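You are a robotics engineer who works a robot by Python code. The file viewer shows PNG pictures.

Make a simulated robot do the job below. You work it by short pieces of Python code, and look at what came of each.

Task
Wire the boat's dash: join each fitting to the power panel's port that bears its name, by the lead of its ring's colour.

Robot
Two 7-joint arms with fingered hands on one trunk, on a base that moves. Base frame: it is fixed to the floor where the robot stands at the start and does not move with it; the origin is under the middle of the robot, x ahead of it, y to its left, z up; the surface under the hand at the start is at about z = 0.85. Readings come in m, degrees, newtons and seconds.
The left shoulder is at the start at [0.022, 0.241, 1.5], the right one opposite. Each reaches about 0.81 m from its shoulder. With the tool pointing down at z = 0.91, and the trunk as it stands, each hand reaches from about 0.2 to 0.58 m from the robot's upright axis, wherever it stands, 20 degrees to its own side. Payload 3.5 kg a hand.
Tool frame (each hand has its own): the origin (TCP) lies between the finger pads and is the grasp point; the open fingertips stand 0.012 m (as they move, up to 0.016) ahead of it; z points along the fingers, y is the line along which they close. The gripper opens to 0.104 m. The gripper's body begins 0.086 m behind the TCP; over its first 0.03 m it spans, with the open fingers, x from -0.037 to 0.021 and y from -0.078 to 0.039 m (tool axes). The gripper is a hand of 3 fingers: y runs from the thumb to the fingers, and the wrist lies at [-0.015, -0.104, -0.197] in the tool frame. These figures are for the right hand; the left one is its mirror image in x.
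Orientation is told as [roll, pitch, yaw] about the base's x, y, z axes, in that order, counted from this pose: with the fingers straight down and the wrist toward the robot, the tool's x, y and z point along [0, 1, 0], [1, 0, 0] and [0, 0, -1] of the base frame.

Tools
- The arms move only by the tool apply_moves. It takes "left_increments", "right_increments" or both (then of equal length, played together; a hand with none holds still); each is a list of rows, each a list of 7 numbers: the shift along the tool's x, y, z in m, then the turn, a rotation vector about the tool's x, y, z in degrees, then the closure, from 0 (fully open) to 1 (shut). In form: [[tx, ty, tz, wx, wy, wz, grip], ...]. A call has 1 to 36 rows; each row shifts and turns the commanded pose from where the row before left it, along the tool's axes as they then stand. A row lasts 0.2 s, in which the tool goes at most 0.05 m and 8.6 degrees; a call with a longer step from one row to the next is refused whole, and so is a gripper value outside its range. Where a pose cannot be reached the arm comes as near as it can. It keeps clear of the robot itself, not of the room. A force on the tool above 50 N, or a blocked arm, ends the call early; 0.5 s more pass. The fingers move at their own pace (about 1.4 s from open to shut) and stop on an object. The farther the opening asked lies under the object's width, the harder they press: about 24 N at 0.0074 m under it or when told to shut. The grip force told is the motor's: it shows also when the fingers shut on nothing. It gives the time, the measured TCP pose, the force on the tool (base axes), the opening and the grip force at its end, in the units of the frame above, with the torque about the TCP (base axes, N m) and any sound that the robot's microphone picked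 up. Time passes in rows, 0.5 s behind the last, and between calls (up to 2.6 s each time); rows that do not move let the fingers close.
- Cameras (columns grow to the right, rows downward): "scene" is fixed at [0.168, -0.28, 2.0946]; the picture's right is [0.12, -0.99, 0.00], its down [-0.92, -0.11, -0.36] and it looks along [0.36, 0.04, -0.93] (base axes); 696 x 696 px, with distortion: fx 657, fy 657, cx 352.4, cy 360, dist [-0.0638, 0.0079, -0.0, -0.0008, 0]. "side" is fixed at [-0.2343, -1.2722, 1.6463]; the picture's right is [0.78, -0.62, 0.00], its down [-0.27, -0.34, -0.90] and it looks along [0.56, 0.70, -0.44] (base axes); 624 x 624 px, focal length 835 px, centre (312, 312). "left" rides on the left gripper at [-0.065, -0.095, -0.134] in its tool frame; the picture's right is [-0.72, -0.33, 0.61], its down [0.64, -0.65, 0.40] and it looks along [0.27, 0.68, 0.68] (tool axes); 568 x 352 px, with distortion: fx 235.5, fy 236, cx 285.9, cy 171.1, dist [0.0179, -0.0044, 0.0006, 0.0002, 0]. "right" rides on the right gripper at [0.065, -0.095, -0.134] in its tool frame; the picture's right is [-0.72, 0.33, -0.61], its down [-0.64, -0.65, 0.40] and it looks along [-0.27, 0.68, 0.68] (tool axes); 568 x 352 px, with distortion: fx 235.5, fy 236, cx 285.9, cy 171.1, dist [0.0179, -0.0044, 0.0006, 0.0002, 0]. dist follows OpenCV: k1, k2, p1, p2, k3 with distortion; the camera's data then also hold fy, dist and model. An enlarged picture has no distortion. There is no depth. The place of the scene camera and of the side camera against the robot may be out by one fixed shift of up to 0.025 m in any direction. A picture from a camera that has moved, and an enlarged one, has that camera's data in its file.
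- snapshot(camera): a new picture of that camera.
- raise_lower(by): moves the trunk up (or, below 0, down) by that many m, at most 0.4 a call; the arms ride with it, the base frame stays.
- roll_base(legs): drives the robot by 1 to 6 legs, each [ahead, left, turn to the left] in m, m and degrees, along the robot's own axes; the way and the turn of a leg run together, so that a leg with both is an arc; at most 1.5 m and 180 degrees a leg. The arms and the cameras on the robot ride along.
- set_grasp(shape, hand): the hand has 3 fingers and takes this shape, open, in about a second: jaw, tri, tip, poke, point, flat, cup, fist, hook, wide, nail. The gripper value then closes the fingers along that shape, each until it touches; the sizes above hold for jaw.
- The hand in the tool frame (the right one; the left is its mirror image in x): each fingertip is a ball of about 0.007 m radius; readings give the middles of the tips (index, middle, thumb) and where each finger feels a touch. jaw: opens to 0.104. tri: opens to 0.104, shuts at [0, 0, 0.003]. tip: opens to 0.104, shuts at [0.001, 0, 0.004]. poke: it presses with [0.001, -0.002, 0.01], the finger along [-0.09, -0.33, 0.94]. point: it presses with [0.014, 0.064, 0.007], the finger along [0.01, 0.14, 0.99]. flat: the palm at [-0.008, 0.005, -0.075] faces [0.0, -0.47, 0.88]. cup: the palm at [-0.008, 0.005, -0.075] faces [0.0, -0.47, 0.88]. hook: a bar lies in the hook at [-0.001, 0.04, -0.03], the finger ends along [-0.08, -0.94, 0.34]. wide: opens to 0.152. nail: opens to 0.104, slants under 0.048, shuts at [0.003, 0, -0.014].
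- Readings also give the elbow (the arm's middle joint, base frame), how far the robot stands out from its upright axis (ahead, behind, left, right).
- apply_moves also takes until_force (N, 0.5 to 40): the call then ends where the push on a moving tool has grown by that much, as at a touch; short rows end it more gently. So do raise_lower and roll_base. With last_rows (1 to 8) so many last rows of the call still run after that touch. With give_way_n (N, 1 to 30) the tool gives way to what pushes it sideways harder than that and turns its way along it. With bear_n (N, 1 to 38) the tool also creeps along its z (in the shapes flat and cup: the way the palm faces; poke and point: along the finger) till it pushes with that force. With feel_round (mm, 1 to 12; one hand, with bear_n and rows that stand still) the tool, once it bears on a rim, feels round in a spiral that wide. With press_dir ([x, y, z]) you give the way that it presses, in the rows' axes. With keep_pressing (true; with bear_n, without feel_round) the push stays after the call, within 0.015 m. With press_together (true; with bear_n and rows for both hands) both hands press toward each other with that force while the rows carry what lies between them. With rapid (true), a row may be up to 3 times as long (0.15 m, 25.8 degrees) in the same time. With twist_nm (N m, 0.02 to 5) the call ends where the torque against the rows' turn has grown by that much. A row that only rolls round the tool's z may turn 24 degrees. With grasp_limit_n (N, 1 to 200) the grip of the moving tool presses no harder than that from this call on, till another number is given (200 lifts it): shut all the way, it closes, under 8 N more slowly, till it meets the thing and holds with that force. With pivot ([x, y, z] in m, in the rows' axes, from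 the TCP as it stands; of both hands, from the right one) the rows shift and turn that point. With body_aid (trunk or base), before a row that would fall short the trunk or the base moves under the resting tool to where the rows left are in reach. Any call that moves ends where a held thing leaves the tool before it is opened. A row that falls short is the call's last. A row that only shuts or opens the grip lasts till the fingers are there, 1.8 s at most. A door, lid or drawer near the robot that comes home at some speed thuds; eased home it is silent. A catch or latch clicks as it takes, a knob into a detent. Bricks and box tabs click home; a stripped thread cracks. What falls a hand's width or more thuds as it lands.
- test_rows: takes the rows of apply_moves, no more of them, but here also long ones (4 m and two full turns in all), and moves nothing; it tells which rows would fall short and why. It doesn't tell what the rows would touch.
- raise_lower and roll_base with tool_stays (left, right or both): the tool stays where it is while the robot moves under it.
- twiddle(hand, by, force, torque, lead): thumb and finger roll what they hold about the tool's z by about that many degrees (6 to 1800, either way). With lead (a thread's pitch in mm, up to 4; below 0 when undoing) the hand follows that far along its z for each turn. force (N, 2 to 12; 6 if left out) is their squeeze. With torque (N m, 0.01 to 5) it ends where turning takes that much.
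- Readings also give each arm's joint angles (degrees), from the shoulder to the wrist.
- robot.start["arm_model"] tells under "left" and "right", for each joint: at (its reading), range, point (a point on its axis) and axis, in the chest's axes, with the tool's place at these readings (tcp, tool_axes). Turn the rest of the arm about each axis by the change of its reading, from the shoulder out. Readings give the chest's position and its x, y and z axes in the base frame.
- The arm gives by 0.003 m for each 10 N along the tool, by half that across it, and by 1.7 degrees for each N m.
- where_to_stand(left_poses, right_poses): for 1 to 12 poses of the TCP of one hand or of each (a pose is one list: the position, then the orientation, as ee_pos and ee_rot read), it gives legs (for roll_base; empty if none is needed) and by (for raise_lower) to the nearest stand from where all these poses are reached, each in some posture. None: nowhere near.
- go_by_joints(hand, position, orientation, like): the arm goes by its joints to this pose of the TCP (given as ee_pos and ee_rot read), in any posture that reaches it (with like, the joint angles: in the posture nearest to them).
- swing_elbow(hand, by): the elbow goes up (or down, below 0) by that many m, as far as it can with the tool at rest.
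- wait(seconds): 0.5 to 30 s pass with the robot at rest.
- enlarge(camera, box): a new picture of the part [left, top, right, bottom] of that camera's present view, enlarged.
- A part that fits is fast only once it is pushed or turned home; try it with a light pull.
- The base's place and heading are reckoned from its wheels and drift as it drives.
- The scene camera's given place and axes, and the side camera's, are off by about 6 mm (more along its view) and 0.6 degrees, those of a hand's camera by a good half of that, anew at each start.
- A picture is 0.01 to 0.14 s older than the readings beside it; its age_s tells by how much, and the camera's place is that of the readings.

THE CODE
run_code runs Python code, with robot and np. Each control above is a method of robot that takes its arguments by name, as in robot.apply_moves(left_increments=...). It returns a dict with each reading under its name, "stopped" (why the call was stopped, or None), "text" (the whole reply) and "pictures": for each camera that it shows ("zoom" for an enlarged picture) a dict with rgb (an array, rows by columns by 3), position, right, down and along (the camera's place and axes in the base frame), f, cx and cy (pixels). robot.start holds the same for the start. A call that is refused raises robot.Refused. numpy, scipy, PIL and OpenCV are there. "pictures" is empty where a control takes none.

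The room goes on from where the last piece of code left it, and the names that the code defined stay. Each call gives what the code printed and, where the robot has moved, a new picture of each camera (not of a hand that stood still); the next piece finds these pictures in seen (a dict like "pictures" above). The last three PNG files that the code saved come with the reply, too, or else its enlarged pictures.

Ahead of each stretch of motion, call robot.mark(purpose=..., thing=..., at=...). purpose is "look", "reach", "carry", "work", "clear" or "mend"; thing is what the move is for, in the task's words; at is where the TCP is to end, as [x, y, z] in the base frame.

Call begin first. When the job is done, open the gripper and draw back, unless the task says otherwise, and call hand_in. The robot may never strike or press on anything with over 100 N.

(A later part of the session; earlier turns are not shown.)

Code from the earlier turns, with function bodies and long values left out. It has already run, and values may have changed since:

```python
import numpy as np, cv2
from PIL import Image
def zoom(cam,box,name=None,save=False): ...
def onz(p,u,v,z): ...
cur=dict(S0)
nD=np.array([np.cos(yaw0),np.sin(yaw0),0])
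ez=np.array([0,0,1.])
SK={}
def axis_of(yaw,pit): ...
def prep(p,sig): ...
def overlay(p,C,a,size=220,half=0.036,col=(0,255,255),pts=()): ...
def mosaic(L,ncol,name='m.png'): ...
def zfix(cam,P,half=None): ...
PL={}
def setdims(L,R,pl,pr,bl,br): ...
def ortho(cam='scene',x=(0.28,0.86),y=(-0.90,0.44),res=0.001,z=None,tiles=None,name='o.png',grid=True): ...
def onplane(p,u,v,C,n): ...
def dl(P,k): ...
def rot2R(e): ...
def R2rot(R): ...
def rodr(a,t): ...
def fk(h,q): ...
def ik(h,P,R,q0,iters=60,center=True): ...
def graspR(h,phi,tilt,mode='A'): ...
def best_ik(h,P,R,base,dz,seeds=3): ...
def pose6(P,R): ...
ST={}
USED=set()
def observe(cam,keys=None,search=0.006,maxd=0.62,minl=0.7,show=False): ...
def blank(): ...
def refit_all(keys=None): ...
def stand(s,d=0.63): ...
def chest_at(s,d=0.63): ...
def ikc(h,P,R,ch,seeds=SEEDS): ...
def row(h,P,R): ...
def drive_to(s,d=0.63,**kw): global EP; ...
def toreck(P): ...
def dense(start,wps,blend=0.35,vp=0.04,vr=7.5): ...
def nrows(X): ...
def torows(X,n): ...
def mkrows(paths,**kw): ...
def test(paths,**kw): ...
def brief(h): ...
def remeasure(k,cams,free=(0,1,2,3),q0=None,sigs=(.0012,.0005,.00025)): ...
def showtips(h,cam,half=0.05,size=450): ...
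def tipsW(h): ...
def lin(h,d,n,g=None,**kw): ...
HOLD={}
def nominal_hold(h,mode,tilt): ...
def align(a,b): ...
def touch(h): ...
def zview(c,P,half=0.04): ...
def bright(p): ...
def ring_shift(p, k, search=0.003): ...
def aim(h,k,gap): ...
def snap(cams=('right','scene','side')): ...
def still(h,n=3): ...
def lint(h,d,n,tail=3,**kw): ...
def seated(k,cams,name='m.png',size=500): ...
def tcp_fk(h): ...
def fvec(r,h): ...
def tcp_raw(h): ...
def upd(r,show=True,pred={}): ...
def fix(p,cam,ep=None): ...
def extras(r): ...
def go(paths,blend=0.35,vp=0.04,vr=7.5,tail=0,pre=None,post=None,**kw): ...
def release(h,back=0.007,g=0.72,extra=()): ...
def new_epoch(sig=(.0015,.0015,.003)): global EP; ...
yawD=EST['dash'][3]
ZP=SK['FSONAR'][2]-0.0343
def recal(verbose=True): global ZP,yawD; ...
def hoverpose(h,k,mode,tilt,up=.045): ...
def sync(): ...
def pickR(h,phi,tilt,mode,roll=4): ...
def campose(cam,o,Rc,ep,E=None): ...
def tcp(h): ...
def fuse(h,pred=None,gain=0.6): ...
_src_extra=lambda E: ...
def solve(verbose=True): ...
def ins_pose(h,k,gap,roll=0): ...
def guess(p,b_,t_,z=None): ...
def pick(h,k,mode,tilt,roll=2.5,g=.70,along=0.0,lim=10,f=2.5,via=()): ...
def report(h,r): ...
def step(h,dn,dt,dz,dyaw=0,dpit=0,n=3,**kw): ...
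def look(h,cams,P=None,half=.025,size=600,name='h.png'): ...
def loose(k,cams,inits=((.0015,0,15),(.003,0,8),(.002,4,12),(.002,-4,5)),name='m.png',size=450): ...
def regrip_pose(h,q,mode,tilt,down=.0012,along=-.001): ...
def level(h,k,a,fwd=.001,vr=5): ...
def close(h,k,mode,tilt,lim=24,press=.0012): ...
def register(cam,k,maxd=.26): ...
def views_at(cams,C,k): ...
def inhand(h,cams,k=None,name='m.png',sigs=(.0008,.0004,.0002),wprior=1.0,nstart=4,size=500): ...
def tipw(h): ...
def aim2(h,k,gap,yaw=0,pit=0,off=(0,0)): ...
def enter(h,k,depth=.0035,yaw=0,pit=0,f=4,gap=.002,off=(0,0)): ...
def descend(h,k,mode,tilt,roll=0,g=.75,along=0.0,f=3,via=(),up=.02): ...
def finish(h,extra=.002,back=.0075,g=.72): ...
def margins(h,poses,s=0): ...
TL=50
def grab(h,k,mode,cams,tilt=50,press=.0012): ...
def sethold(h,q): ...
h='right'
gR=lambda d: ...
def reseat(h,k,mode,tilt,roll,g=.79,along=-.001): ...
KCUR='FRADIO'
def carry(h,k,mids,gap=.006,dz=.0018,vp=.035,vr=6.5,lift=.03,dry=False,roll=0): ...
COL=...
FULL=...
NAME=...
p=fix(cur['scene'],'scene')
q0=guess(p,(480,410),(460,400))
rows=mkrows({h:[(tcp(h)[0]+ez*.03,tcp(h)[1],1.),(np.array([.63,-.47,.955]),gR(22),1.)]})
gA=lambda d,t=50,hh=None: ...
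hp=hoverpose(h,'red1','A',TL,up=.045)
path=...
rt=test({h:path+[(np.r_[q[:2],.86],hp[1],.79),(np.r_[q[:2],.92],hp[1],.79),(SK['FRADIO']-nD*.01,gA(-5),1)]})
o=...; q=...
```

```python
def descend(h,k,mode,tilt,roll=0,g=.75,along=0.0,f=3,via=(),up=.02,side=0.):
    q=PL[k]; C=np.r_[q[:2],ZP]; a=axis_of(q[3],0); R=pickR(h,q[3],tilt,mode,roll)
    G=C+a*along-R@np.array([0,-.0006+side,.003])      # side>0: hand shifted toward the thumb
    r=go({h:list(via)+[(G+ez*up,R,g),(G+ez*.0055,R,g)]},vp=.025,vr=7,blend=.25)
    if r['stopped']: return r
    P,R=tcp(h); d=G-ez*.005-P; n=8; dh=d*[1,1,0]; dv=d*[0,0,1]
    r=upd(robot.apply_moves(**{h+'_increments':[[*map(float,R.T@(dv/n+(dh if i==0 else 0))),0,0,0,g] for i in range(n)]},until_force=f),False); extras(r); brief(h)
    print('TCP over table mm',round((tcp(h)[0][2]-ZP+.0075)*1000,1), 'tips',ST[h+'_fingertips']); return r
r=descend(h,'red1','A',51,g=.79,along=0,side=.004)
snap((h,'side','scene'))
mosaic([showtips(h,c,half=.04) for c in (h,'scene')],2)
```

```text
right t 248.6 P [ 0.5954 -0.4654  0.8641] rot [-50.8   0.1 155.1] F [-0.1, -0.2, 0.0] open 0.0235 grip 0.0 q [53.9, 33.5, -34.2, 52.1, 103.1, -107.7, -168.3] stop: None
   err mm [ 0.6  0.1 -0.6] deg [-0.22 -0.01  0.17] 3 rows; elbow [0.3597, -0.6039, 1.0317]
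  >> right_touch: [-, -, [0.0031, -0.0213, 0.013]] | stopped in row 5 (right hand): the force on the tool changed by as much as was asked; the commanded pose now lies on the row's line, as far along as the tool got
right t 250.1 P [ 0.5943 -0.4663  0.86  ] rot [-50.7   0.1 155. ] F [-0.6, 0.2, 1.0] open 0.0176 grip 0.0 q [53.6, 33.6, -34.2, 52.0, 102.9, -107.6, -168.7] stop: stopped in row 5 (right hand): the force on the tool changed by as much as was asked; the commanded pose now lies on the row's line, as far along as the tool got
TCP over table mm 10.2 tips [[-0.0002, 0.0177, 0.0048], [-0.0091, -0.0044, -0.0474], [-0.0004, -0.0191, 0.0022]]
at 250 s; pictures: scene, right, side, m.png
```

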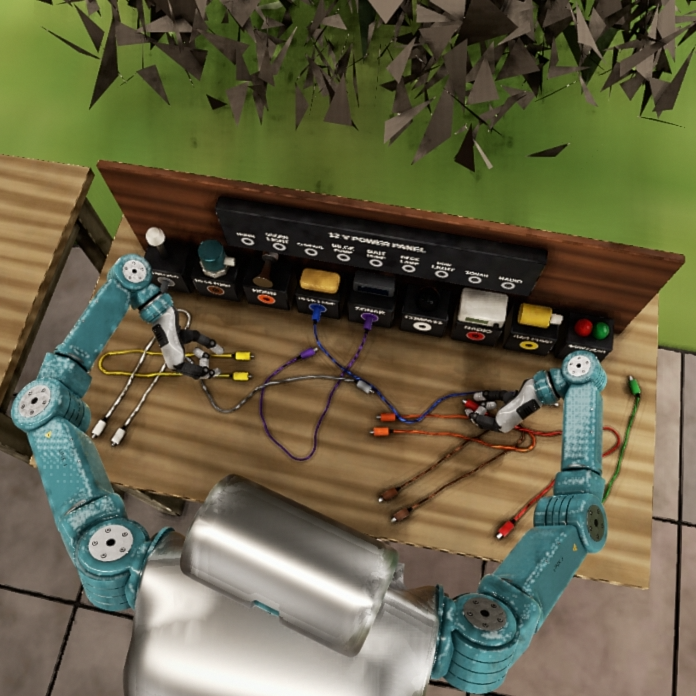

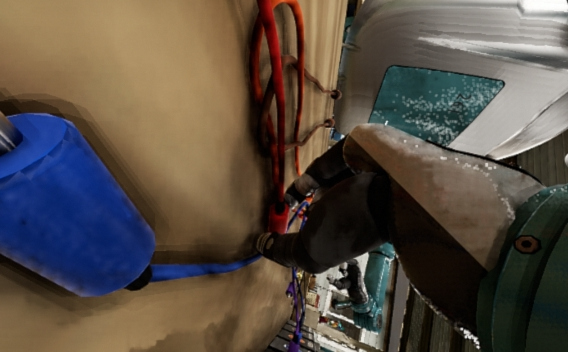

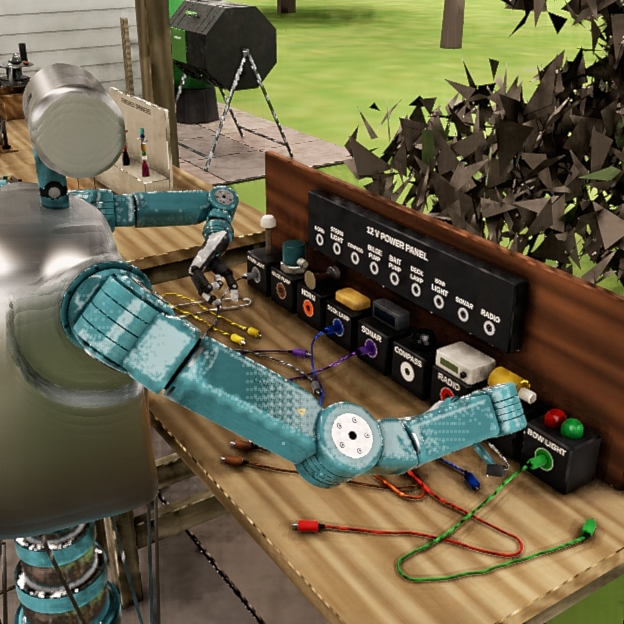

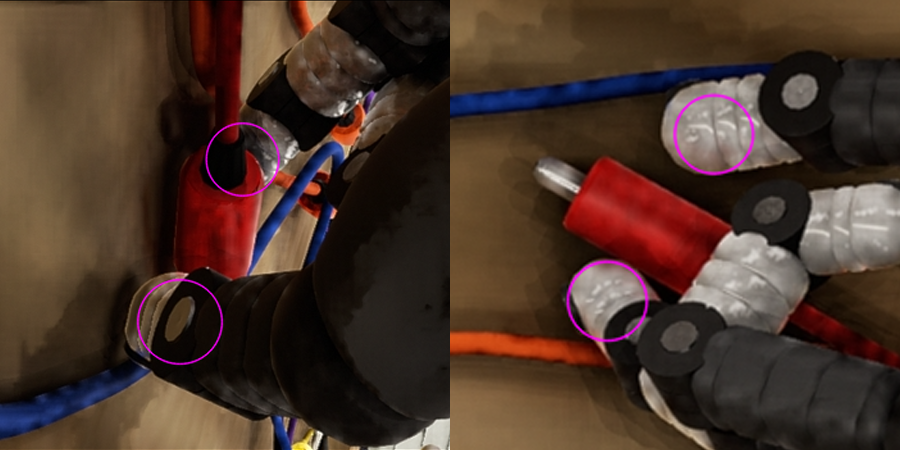

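```python
def delta(h,tilt,mode='A'):
    t=ST.get(h+'_touch'); f=ST[h+'_fingertips']; s=(1 if h=='right' else -1)*(1 if mode=='A' else -1)
    dn=np.array([s*np.sin(np.radians(tilt)),0,np.cos(np.radians(tilt))])
    if not t or t[0] is None or t[2] is None: print('no touch',t); return
    a=(np.array(t[0])+t[2])@dn/2*1000; b=(np.array(f[0])+f[2])@dn/2*1000; print('touch down %.1f tips down %.1f'%(a,b))
q=grab(h,'red1','A',[h,'scene'],tilt=51,press=.0014); delta(h,51)
```

```text
>> left_mean force: [-0.44, 0.07, 0.14] | right_mean force: [-0.8, 0.61, 3.44] | right_touch: [[0.0007, 0.0093, 0.006], -, [0.0, -0.0073, 0.0035]]
right t 251.4 P [ 0.5939 -0.4663  0.86  ] rot [-50.8   0.  155.1] F [-0.8, 1.3, 3.8] open 0.0058 grip 24.0 q [53.3, 33.7, -34.1, 52.2, 103.1, -107.7, -168.7] stop: None
c [-0.1 -1.5  4.4]
[[-0.0001, 0.0118, 0.0049], [-0.0097, -0.0036, -0.0519], [-0.0005, -0.011, 0.0019]] [[0.0007, 0.0093, 0.006], None, [0.0, -0.0073, 0.0035]]
red1 ['right', 'scene'] [ 0.5945 -0.4623  0.8591] [63.3 -0.2] score 0.23 moved mm [ 1.8 -0.4  1.8]
fit c [-1.7  1.1  3.6] below TCP 0.9
touch down 3.3 tips down 1.9
at 251 s; pictures: scene, right, side, m.png
```

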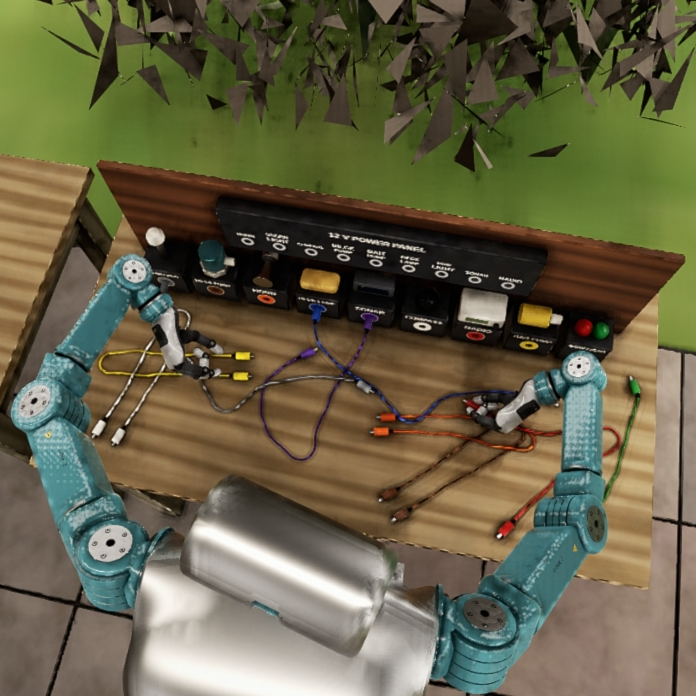

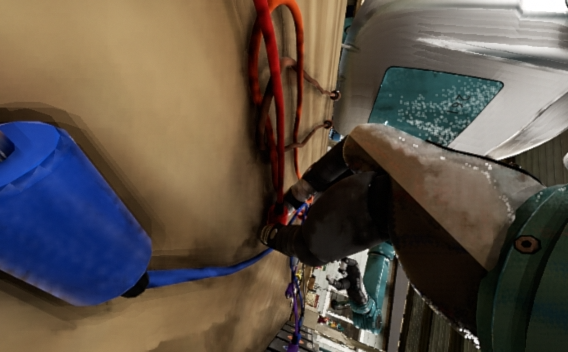

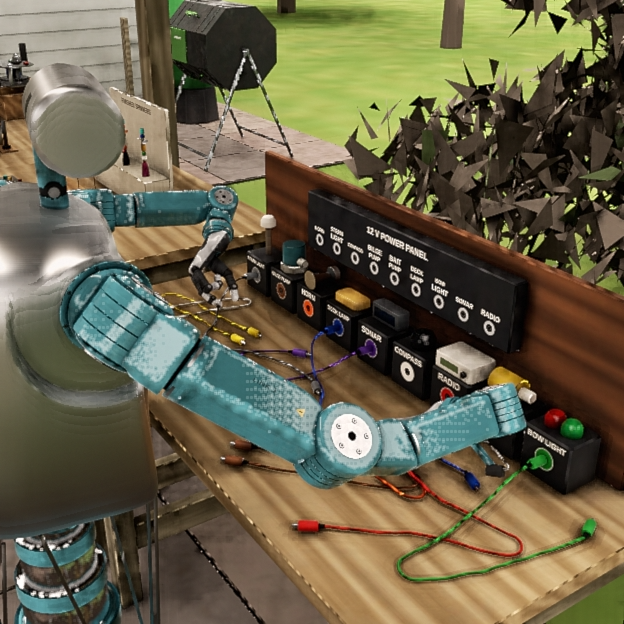

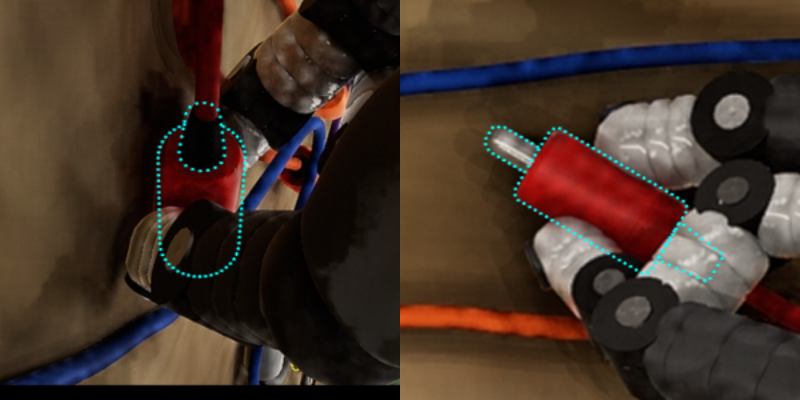

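```python
sethold(h,q)
r=carry(h,KCUR,[((.615,-.462,.905),45),((.66,-.456,.905),15)],lift=.022,vp=.03,vr=7)
delta(h,51)
snap((h,'side','scene'))
vs=inhand(h,['side','scene',h],KCUR,nstart=5,size=500,wprior=.5)
```

```text
13 rows: every row is in reach | right fingertips at the last pose, as now bent (base frame): [[0.706, -0.445, 0.891], [0.667, -0.458, 0.933], [0.703, -0.467, 0.892]]
  >> right_touch: [[0.0008, 0.0075, 0.0048], -, [0.0, -0.0069, 0.003]]
right t 254.4 P [ 0.6981 -0.4558  0.8939] rot [-51.1   0.   86.8] F [-1.1, 0.2, -0.1] open 0.0059 grip 10.8 q [34.0, 38.3, -25.7, 94.6, 71.7, -47.7, -94.3] stop: None
   err mm [ 0.5 -0.3 -0.5] deg [-0.01 -0.14 -0.15] 14 rows; elbow [0.2827, -0.6185, 0.9868]
[[0.001, 0.0116, 0.0047], [-0.0082, -0.0019, -0.0584], [0.0003, -0.0133, 0.0031]] [[0.0008, 0.0075, 0.0048], None, [0.0, -0.0069, 0.003]]
touch down 2.8 tips down 3.0
 reg right [ 0.4 -0.2  0.1] [('FSONAR', [0.4, -0.4, 0.2], 0.4)]
  0.175 tip-socket (n,t,z) [-6.5 -1.5 -1.4] yaw,pitch off [ 2.  -2.2]
  0.175 tip-socket (n,t,z) [-6.5 -1.5 -1.4] yaw,pitch off [ 2.1 -2.2]
  0.175 tip-socket (n,t,z) [-6.5 -1.5 -1.4] yaw,pitch off [ 2.1 -2.2]
in hand c mm [ 0.4 -1.   3.9] below TCP 2.8 tilt 53.3 skew 0.4
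at 254 s; pictures: scene, right, side, m.png
```

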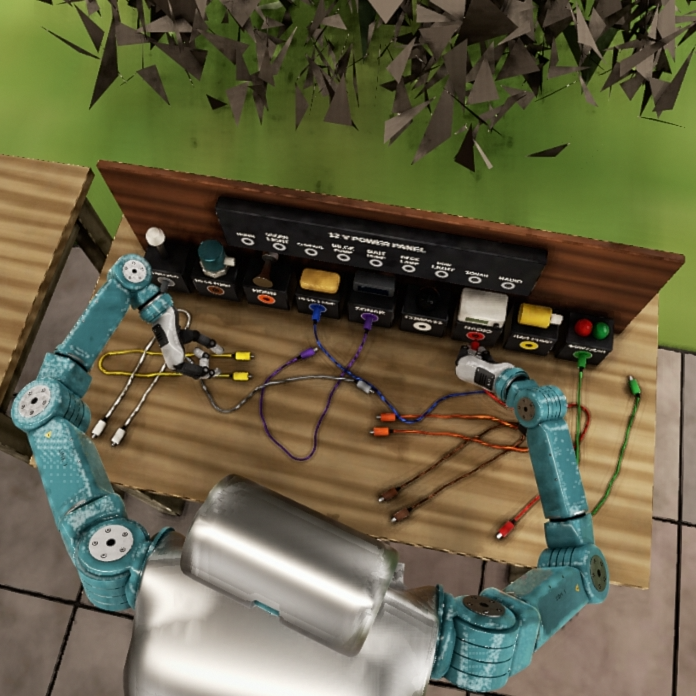

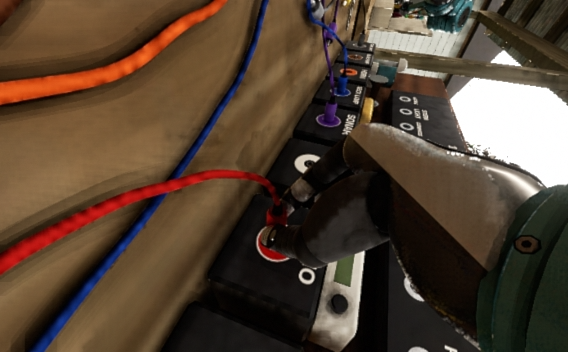

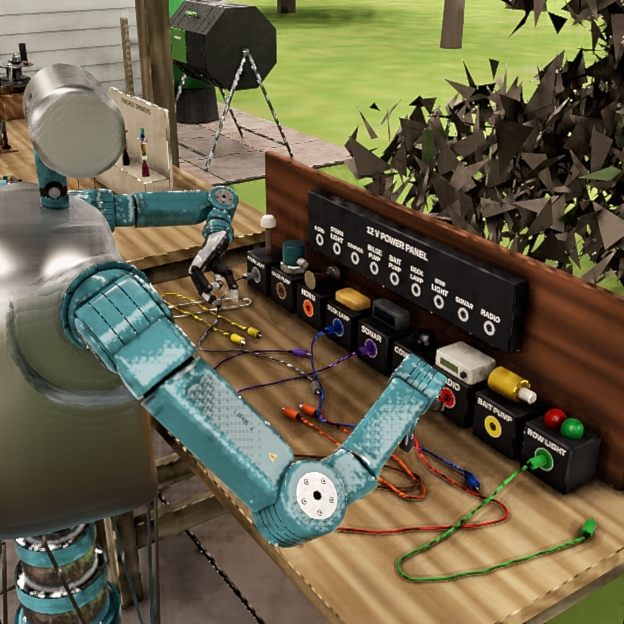

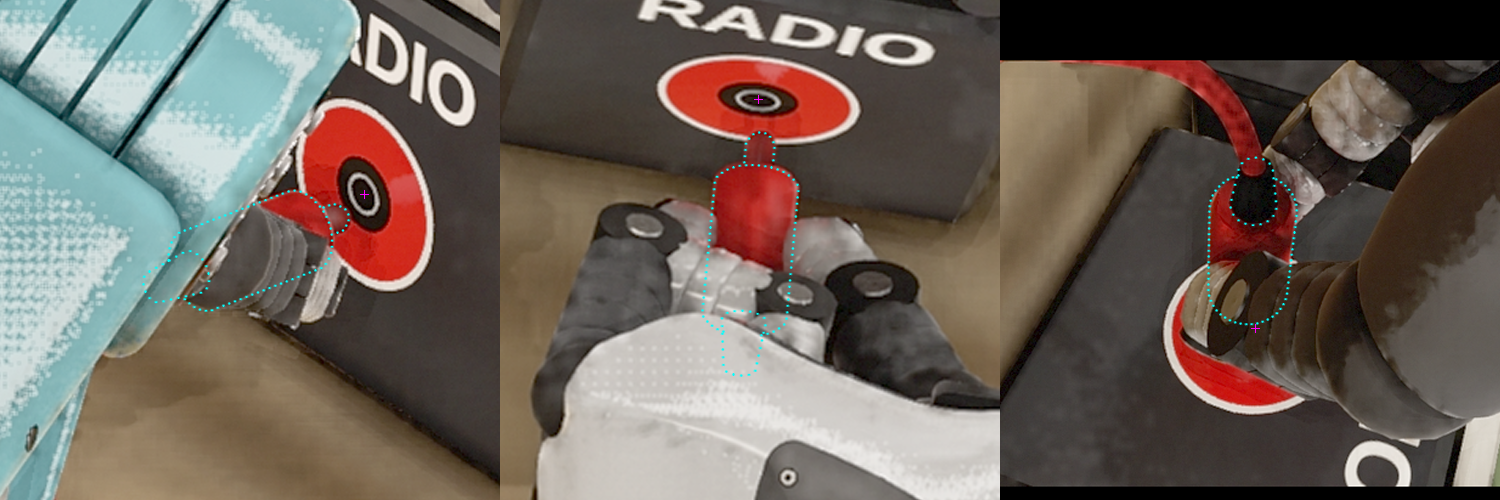

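```python
def plugin(h,k,depth=.0045,gap=.002):
    sg=1 if (h=='right')==(HOLD[h]['mode']=='A') else -1
    robot.mark(purpose='work',thing=NAME[k]+': push it home',at=toreck(aim2(h,k,-.009)[0]))
    r=enter(h,k,depth,yaw=sg*.7,pit=0,gap=gap,f=5)
    if r['stopped'] or h+'_mean force' not in r: return False
    F=np.array(fvec(r,h))
    if F[0]<-4.2: print('entry force high'); return False
    return pushhome(h,F)
def pushhome(h,F,steps=(9,4,2.5,2)):
    for dn in steps:
        r=step(h,dn,float(np.clip(F[1]*.55,-1.2,1.2)),float(np.clip(F[2]*.45,-1,1)),n=int(np.ceil(dn/1.3)))
        if 'heard: snap' in r['text']: return True
        if r['stopped']: return False
        F=np.array(fvec(r,h))
        if F[0]<-13.5 or F[0]>-3: return False
    return False
ok=plugin(h,KCUR); print(ok)
snap((h,'side','scene'))
q,o=seated(KCUR,['scene',h])
```

```text
F n,t,z [-2.96  0.53  0.02] T [0.0, 0.0, 0.02] TCP [-23.1   1.6   3.9] rot [-53.2, 0.1, 85.4] grip 23.8 [[0.0009, 0.0068, 0.0038], None, [0.0013, -0.008, 0.0026]] None []
F n,t,z [-16.18  -1.03   1.84] T [0.01, 0.06, 0.01] TCP [-19.    1.    3.9] rot [-52.8, 0.1, 85.6] grip 23.8 [[0.0016, 0.0065, 0.0035], None, [0.0029, -0.0079, 0.002]] None []
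False
 reg right [-0.4  0.2 -0.9] 0.23
FRADIO   0.152 tip-socket (n,t,z) [ 4.6  0.9 -0.1] yaw,pitch off [-3.9  3. ]
FRADIO   0.150 tip-socket (n,t,z) [3.6 0.4 0.6] yaw,pitch off [-3.4  3.5]
FRADIO   0.131 tip-socket (n,t,z) [10.1 -1.4  0.6] yaw,pitch off [-8.7  4.3]
at 259 s; pictures: scene, right, side, m.png
```

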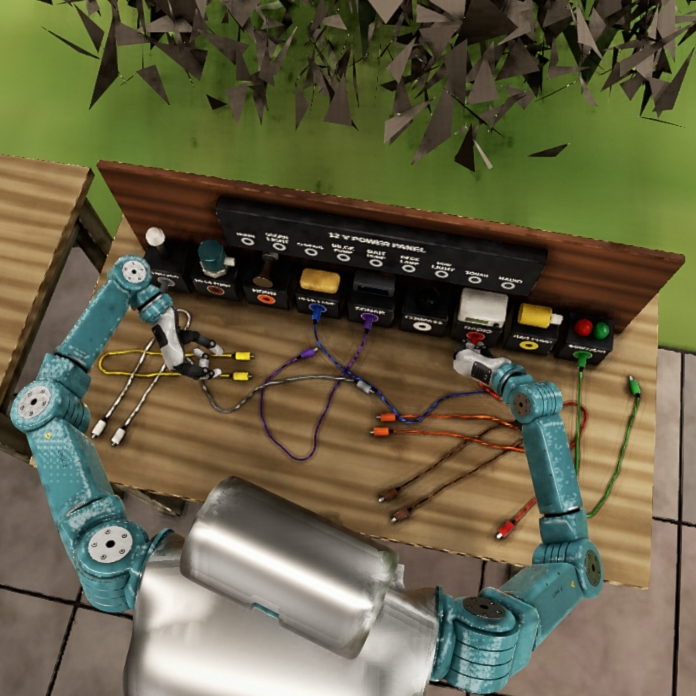

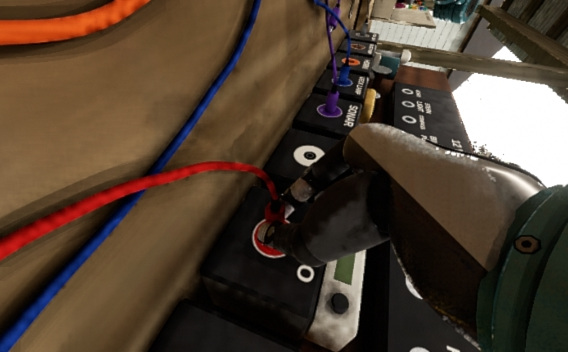

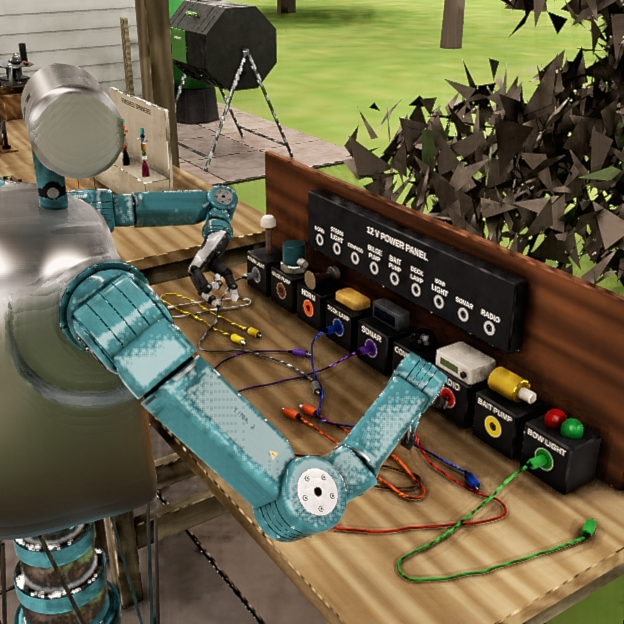

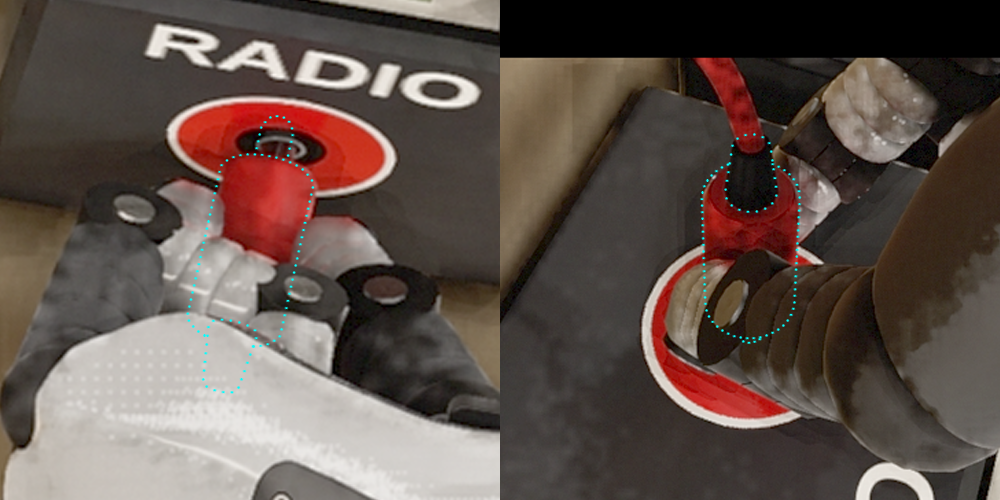

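```python
r=step(h,0,-1.3,1.2,n=3)
snap((h,'side','scene'))
q,o=seated(KCUR,['scene',h])
```

```text
F n,t,z [-11.12   0.6    0.03] T [0.0, 0.02, 0.02] TCP [-15.6   0.1   4.3] rot [-53.0, 0.2, 85.6] grip 24.0 [[0.0018, 0.0072, 0.0039], None, [0.0016, -0.007, 0.0034]] None ['heard: snap']
 reg right [ 0.4 -0.3  0.7] 0.24
FRADIO   0.156 tip-socket (n,t,z) [10.9 -0.4  0.1] yaw,pitch off [-7.   1.6]
FRADIO   0.149 tip-socket (n,t,z) [ 7.8 -0.2  0.3] yaw,pitch off [-2.8  0.5]
FRADIO   0.121 tip-socket (n,t,z) [ 4.5 -0.3 -0. ] yaw,pitch off [ 0.8 -1.3]
at 260 s; pictures: scene, right, side, m.png
```

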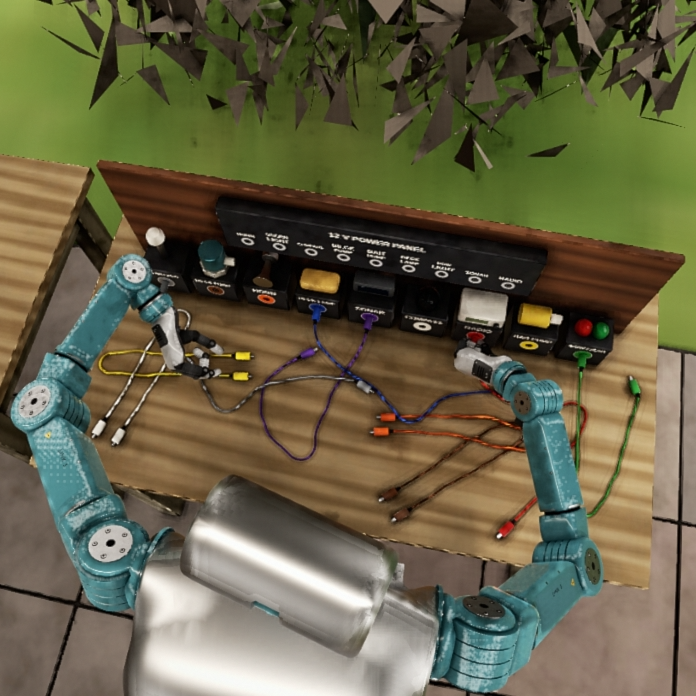

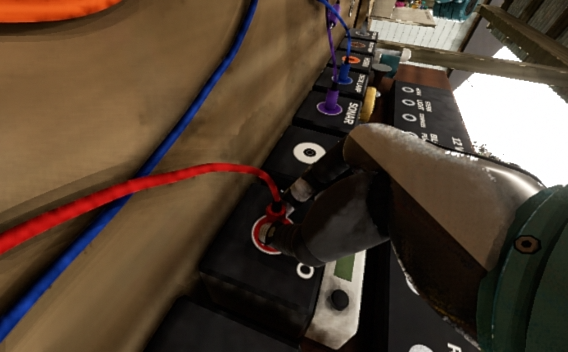

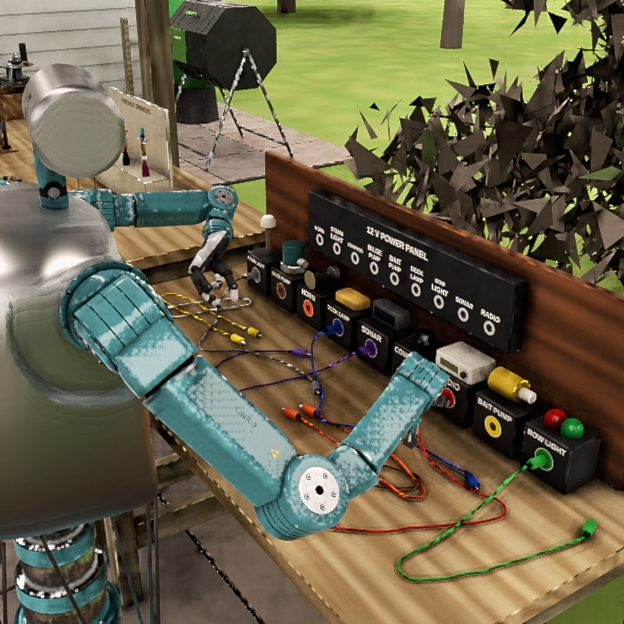

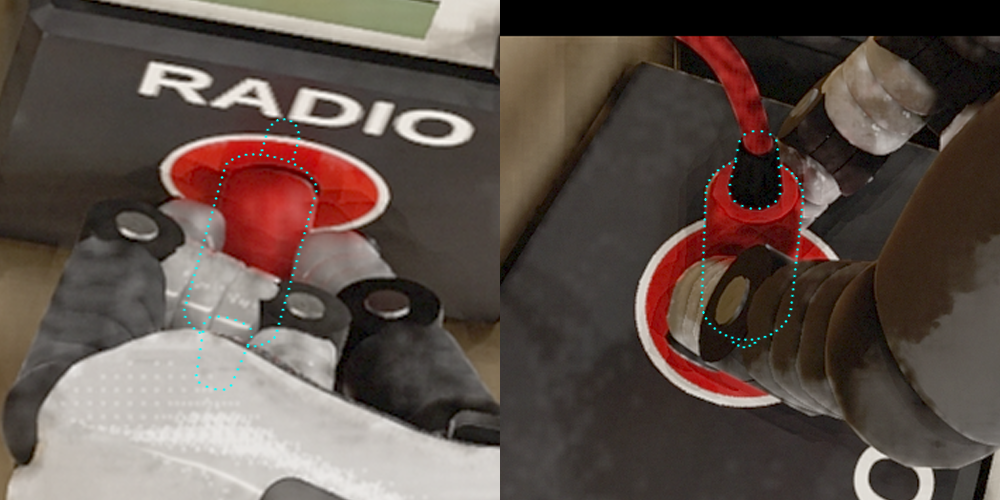

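```python
r=finish(h,.001,.0085); USED.add('FRADIO')
snap((h,'side','scene'))
q,o=seated(KCUR,['scene',h])
for k in ('brown1','brown2'):
    q,o=remeasure(k,['scene'],free=(0,1,3),q0=np.r_[PL[k][:2],ZP,PL[k][3],0]); PL[k]=q
print([j['range'] for j in robot.start['arm_model']['right']['joints']] if 'joints' in robot.start['arm_model']['right'] else robot.start['arm_model']['right'])
P,R=tcp(h); hp=hoverpose(h,'brown2','A',51,up=.045)
path=[(P-nD*.012+ez*.035,R,.72),(np.array([.6,-.44,.96]),gA(25),.72),(np.array([.47,-.40,.95]),gA(85),.76),(hp[0],hp[1],.76)]
rt=test({h:path+[(np.r_[q[:2],.859],hp[1],.76)]})
```

```text
right t 262.7 P [ 0.7103 -0.4558  0.8976] rot [-53.3   0.2  85.3] F [-0.1, -1.3, -0.3] open 0.0303 grip 0.1 q [34.7, 37.0, -26.0, 93.4, 69.6, -45.6, -94.3] stop: None
 reg right [ 0.5 -0.4  0.6] 0.19
FRADIO   0.183 tip-socket (n,t,z) [10.  -0.3 -0.2] yaw,pitch off [-1.8 -2.8]
FRADIO   0.179 tip-socket (n,t,z) [10.1 -0.1  0.1] yaw,pitch off [-1.5 -2.2]
FRADIO   0.157 tip-socket (n,t,z) [6.7 0.8 0. ] yaw,pitch off [ 2.9 -3.4]
brown1 ['scene'] [ 0.403  -0.3148  0.8573] [127.9   0. ] score 0.4 moved mm [1.8 0.3 0. ]
brown2 ['scene'] [ 0.367  -0.3403  0.8573] [128.6   0. ] score 0.4 moved mm [1.5 0.3 0. ]
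{'at': [-11.19, 145.65, -25.74, 124.49, 25.65, -1.49, 112.4], 'range': [[-66.0, 170.0], [-23.0, 147.0], [-147.0, 147.0], [2.0, 144.0], [-164.0, 164.0], [-115.0, 115.0], [-172.0, 172.0]], 'point': [[0.02, -0.1735, 0.0], [0.02, -0.2405, 0.0], [0.0345, -0.2916, 0.0733], [0.0923, -0.421, 0.2323], [0.163, -0.4381, 0.1734], [0.2763, -0.4335, 0.0218], [0.3097, -0.4335, -0.0219]], 'axis': [[0.0, -1.0, 0.0], [-0.981, 0.0, 0.1941], [0.1602, -0.5643, 0.8099], [0.5246, 0.7437, 0.4144], [0.5985, 0.0241, -0.8008], [0.735, 0.3812, 0.5608], [0.6065, 0.0, -0.795]], 'slides': [False, False, False, False, False, False, False], 'tcp': [0.382, -0.4184, -0.1748], 'tool_axes': [[-0.0001, 1.0, 0.0], [1.0, 0.0001, 0.0059], [0.0059, 0.0, -1.0]]}
22 rows: every row is in reach | right fingertips at the last pose, as now bent (base frame): [[0.351, -0.353, 0.855], [0.393, -0.364, 0.895], [0.387, -0.325, 0.856]]
at 263 s; pictures: scene, right, side, m.png
```

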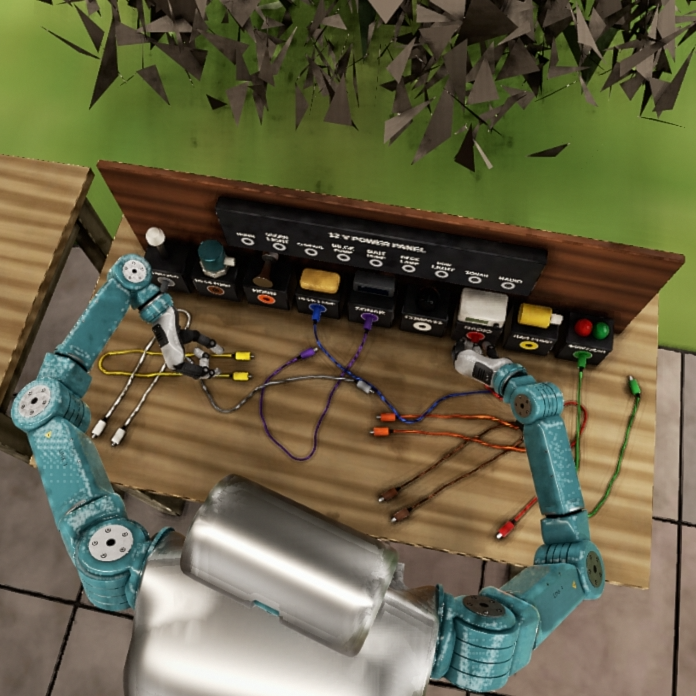

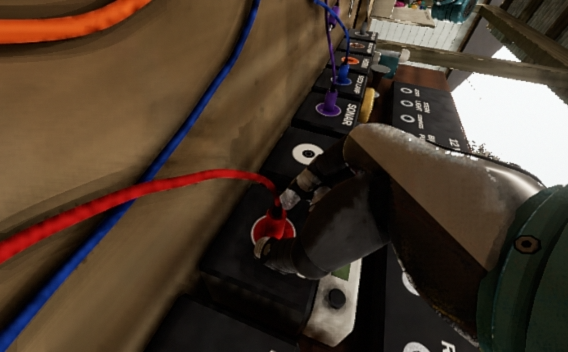

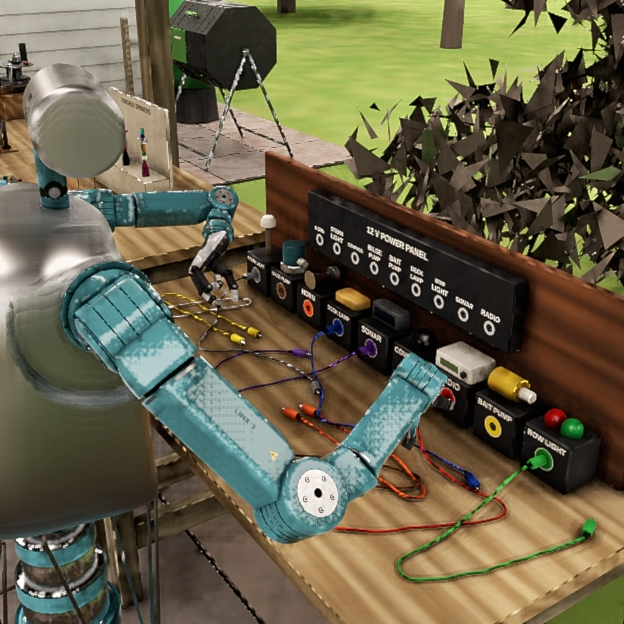

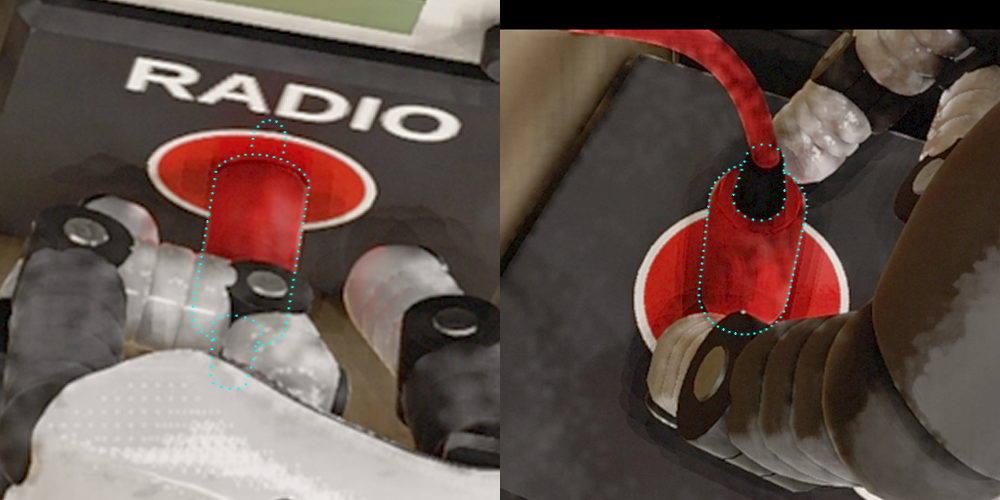

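```python
print({k:v for k,v in ST.items() if 'stand' in k or 'robot' in k or 'out' in k or 'chest' in k})
p=fix(cur['scene'],'scene')
for px in ((182,512),(150,497),(512,585),(545,580)):
    print(px,onz(p,*px,0.0),onz(p,*px,0.05))
z1=zoom('scene',[60,400,300,640]); z2=zoom('side',[0,360,264,624])
Image.fromarray(np.hstack([cv2.resize(bright(z1)['rgb'],(700,700)),cv2.resize(bright(z2)['rgb'],(700,700))])).save('a.png')
print(stand(0),stand(.18))
```

```text
{'robot x, y, heading': [0.1198, -0.1887, -5.0], 'stands out': [0.63, 0.24, 0.521, 0.487], 'chest position': [0.169, -0.191, 1.1997], 'chest axes': [[0.9873, -0.0869, -0.1328], [0.0877, 0.9962, 0.0], [0.1323, -0.0116, 0.9911]], "right joints allow a turn about the tool's z of": [80.0, -220.0], "left joints allow a turn about the tool's z of": [10.0, -160.0]}
(182, 512) [0.4286 0.3066 0.    ] [0.4226 0.2927 0.05  ]
(150, 497) [0.4634 0.4187 0.    ] [0.4566 0.4021 0.05  ]
(512, 585) [ 0.3201 -0.7392  0.    ] [ 0.3167 -0.7282  0.05  ]
(545, 580) [ 0.3448 -0.8401  0.    ] [ 0.3408 -0.8266  0.05  ]
[ 0.121  -0.1885  0.    ] [ 0.1362 -0.0091  0.    ]
at 263 s; pictures: a.png
```

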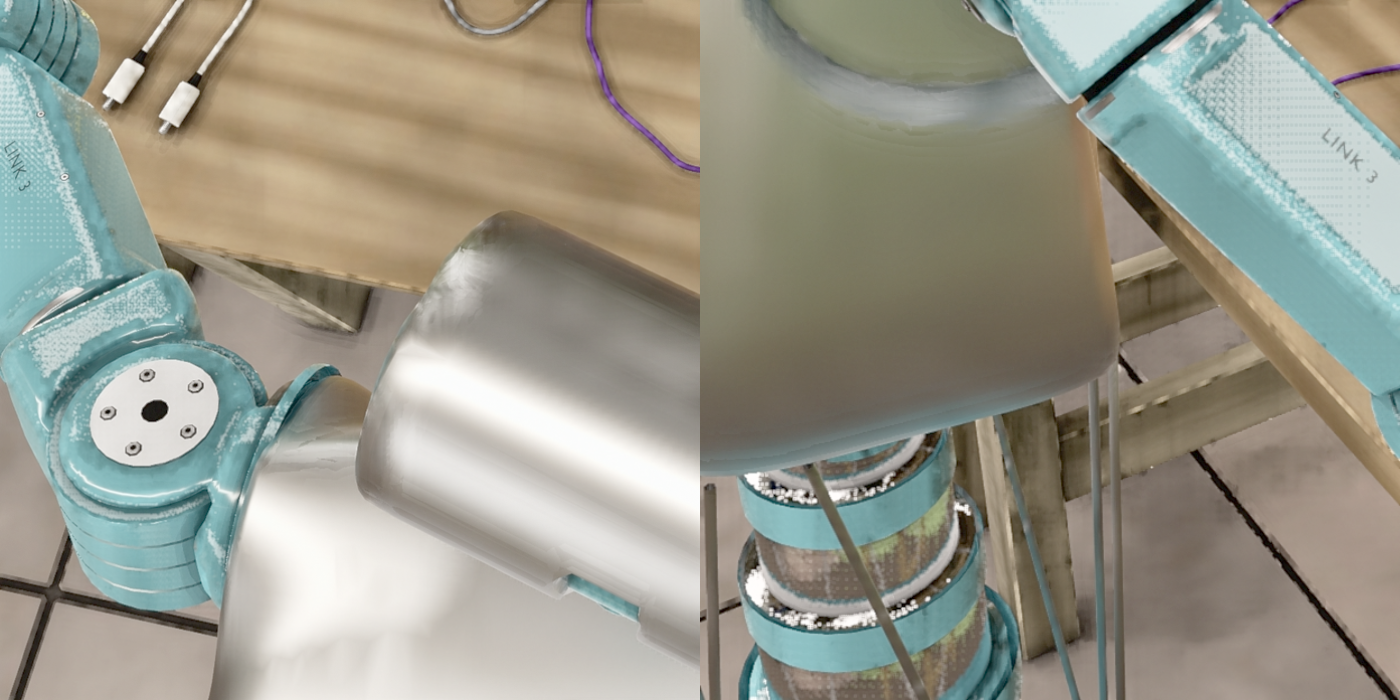

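```python
robot.mark(purpose='reach',thing='brown lead, first plug',at=toreck(np.r_[PL['brown2'][:2],.861]))
r=go({h:path},vr=7.5)
snap((h,'side','scene'))
q,o=remeasure('brown2',[h,'scene'],free=(0,1,3)); q1,_=remeasure('brown2',[h],free=(0,1,3))
mosaic([cv2.resize(x,(400,400)) for x in o]+[cv2.resize(showtips(h,'scene',half=.05),(400,400))],3)
```

```text
right t 267.3 P [ 0.3749 -0.3505  0.9015] rot [ -51.2    0.2 -141.2] F [0.3, -0.5, -0.9] open 0.0258 grip 0.1 q [62.7, 37.1, -74.2, 100.5, 118.2, -113.1, -170.3] stop: None
   err mm [ 0.4 -0.8 -0.8] deg [ 0.28 -0.03  0.14] 21 rows; elbow [0.3703, -0.6129, 1.0578]
brown2 ['right', 'scene'] [ 0.367  -0.3403  0.8573] [128.8   0. ] score 0.24 moved mm [ 0. -0.  0.]
brown2 ['right'] [ 0.3669 -0.3389  0.8573] [129.7   0. ] score 0.21 moved mm [-0.1  1.4  0. ]
at 267 s; pictures: scene, right, side, m.png
```

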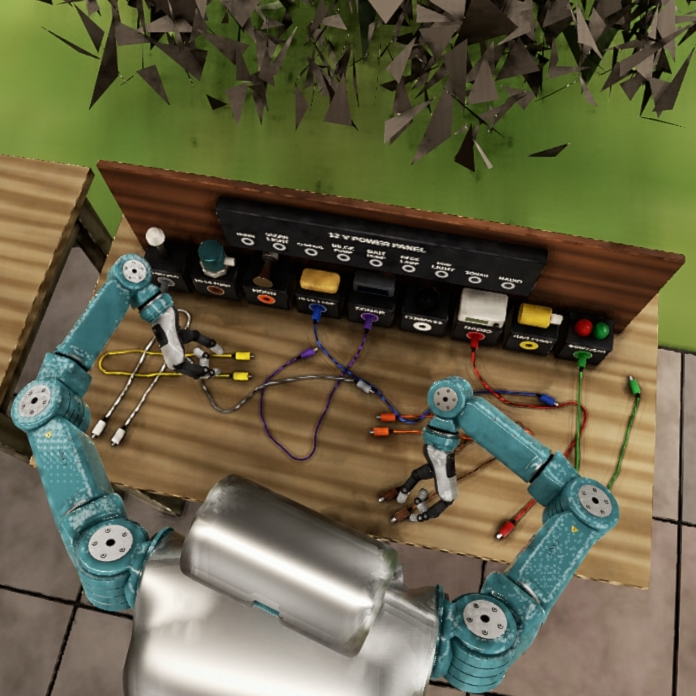

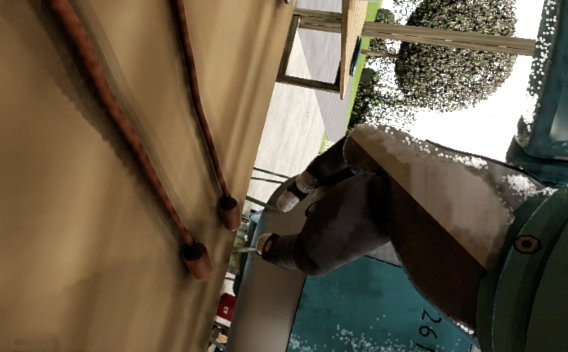

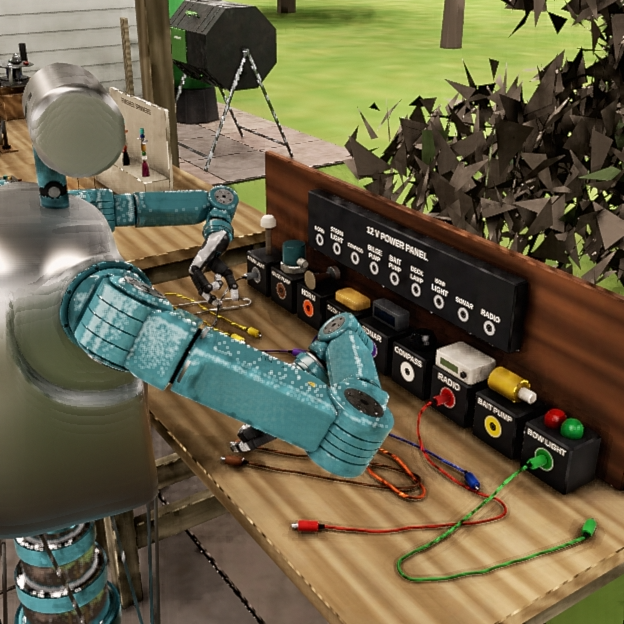

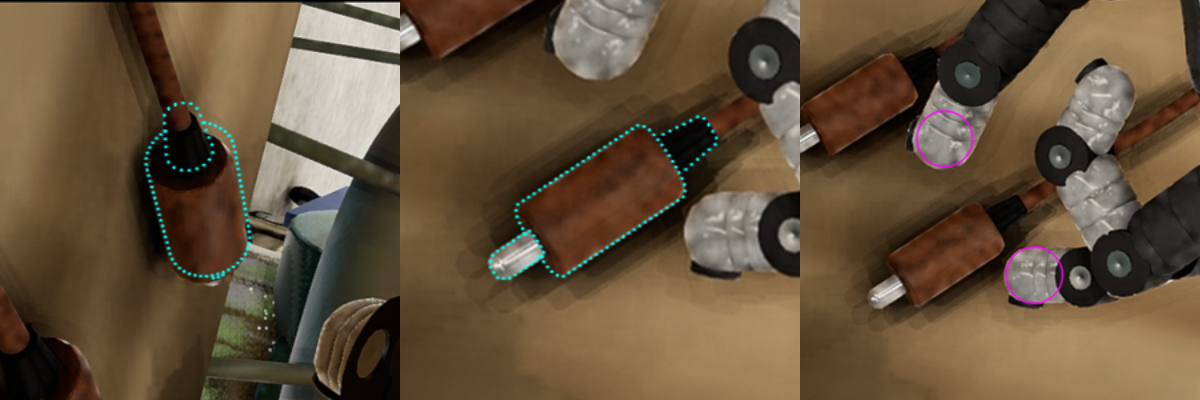

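```python
r=descend(h,'brown2','A',51,g=.77,along=-.0005)
snap((h,'side','scene'))
mosaic([showtips(h,c,half=.04) for c in (h,'scene','side')],3)
```

```text
right t 268.4 P [ 0.3675 -0.3427  0.8641] rot [ -50.9   -0.2 -141.3] F [0.1, 0.5, -0.4] open 0.0248 grip 0.0 q [57.4, 34.7, -73.6, 97.6, 112.1, -112.5, -172.5] stop: None
   err mm [-0.8  0.2 -0.6] deg [-0.2   0.09  0.04] 3 rows; elbow [0.3611, -0.5976, 1.0315]
  >> right_touch: [[0.0032, 0.0208, 0.0131], -, [0.0029, -0.0225, 0.0124]] | stopped in row 5 (right hand): the force on the tool changed by as much as was asked; the commanded pose now lies on the row's line, as far along as the tool got
right t 270.0 P [ 0.3685 -0.3427  0.8609] rot [ -50.9   -0.2 -141.3] F [0.0, -0.3, 1.6] open 0.0247 grip 0.1 q [54.8, 33.9, -70.3, 96.9, 110.1, -114.7, -172.3] stop: stopped in row 5 (right hand): the force on the tool changed by as much as was asked; the commanded pose now lies on the row's line, as far along as the tool got
TCP over table mm 11.0 tips [[0.0006, 0.0197, 0.004], [-0.0095, -0.0044, -0.0461], [-0.0006, -0.0203, 0.0033]]
at 270 s; pictures: scene, right, side, m.png
```

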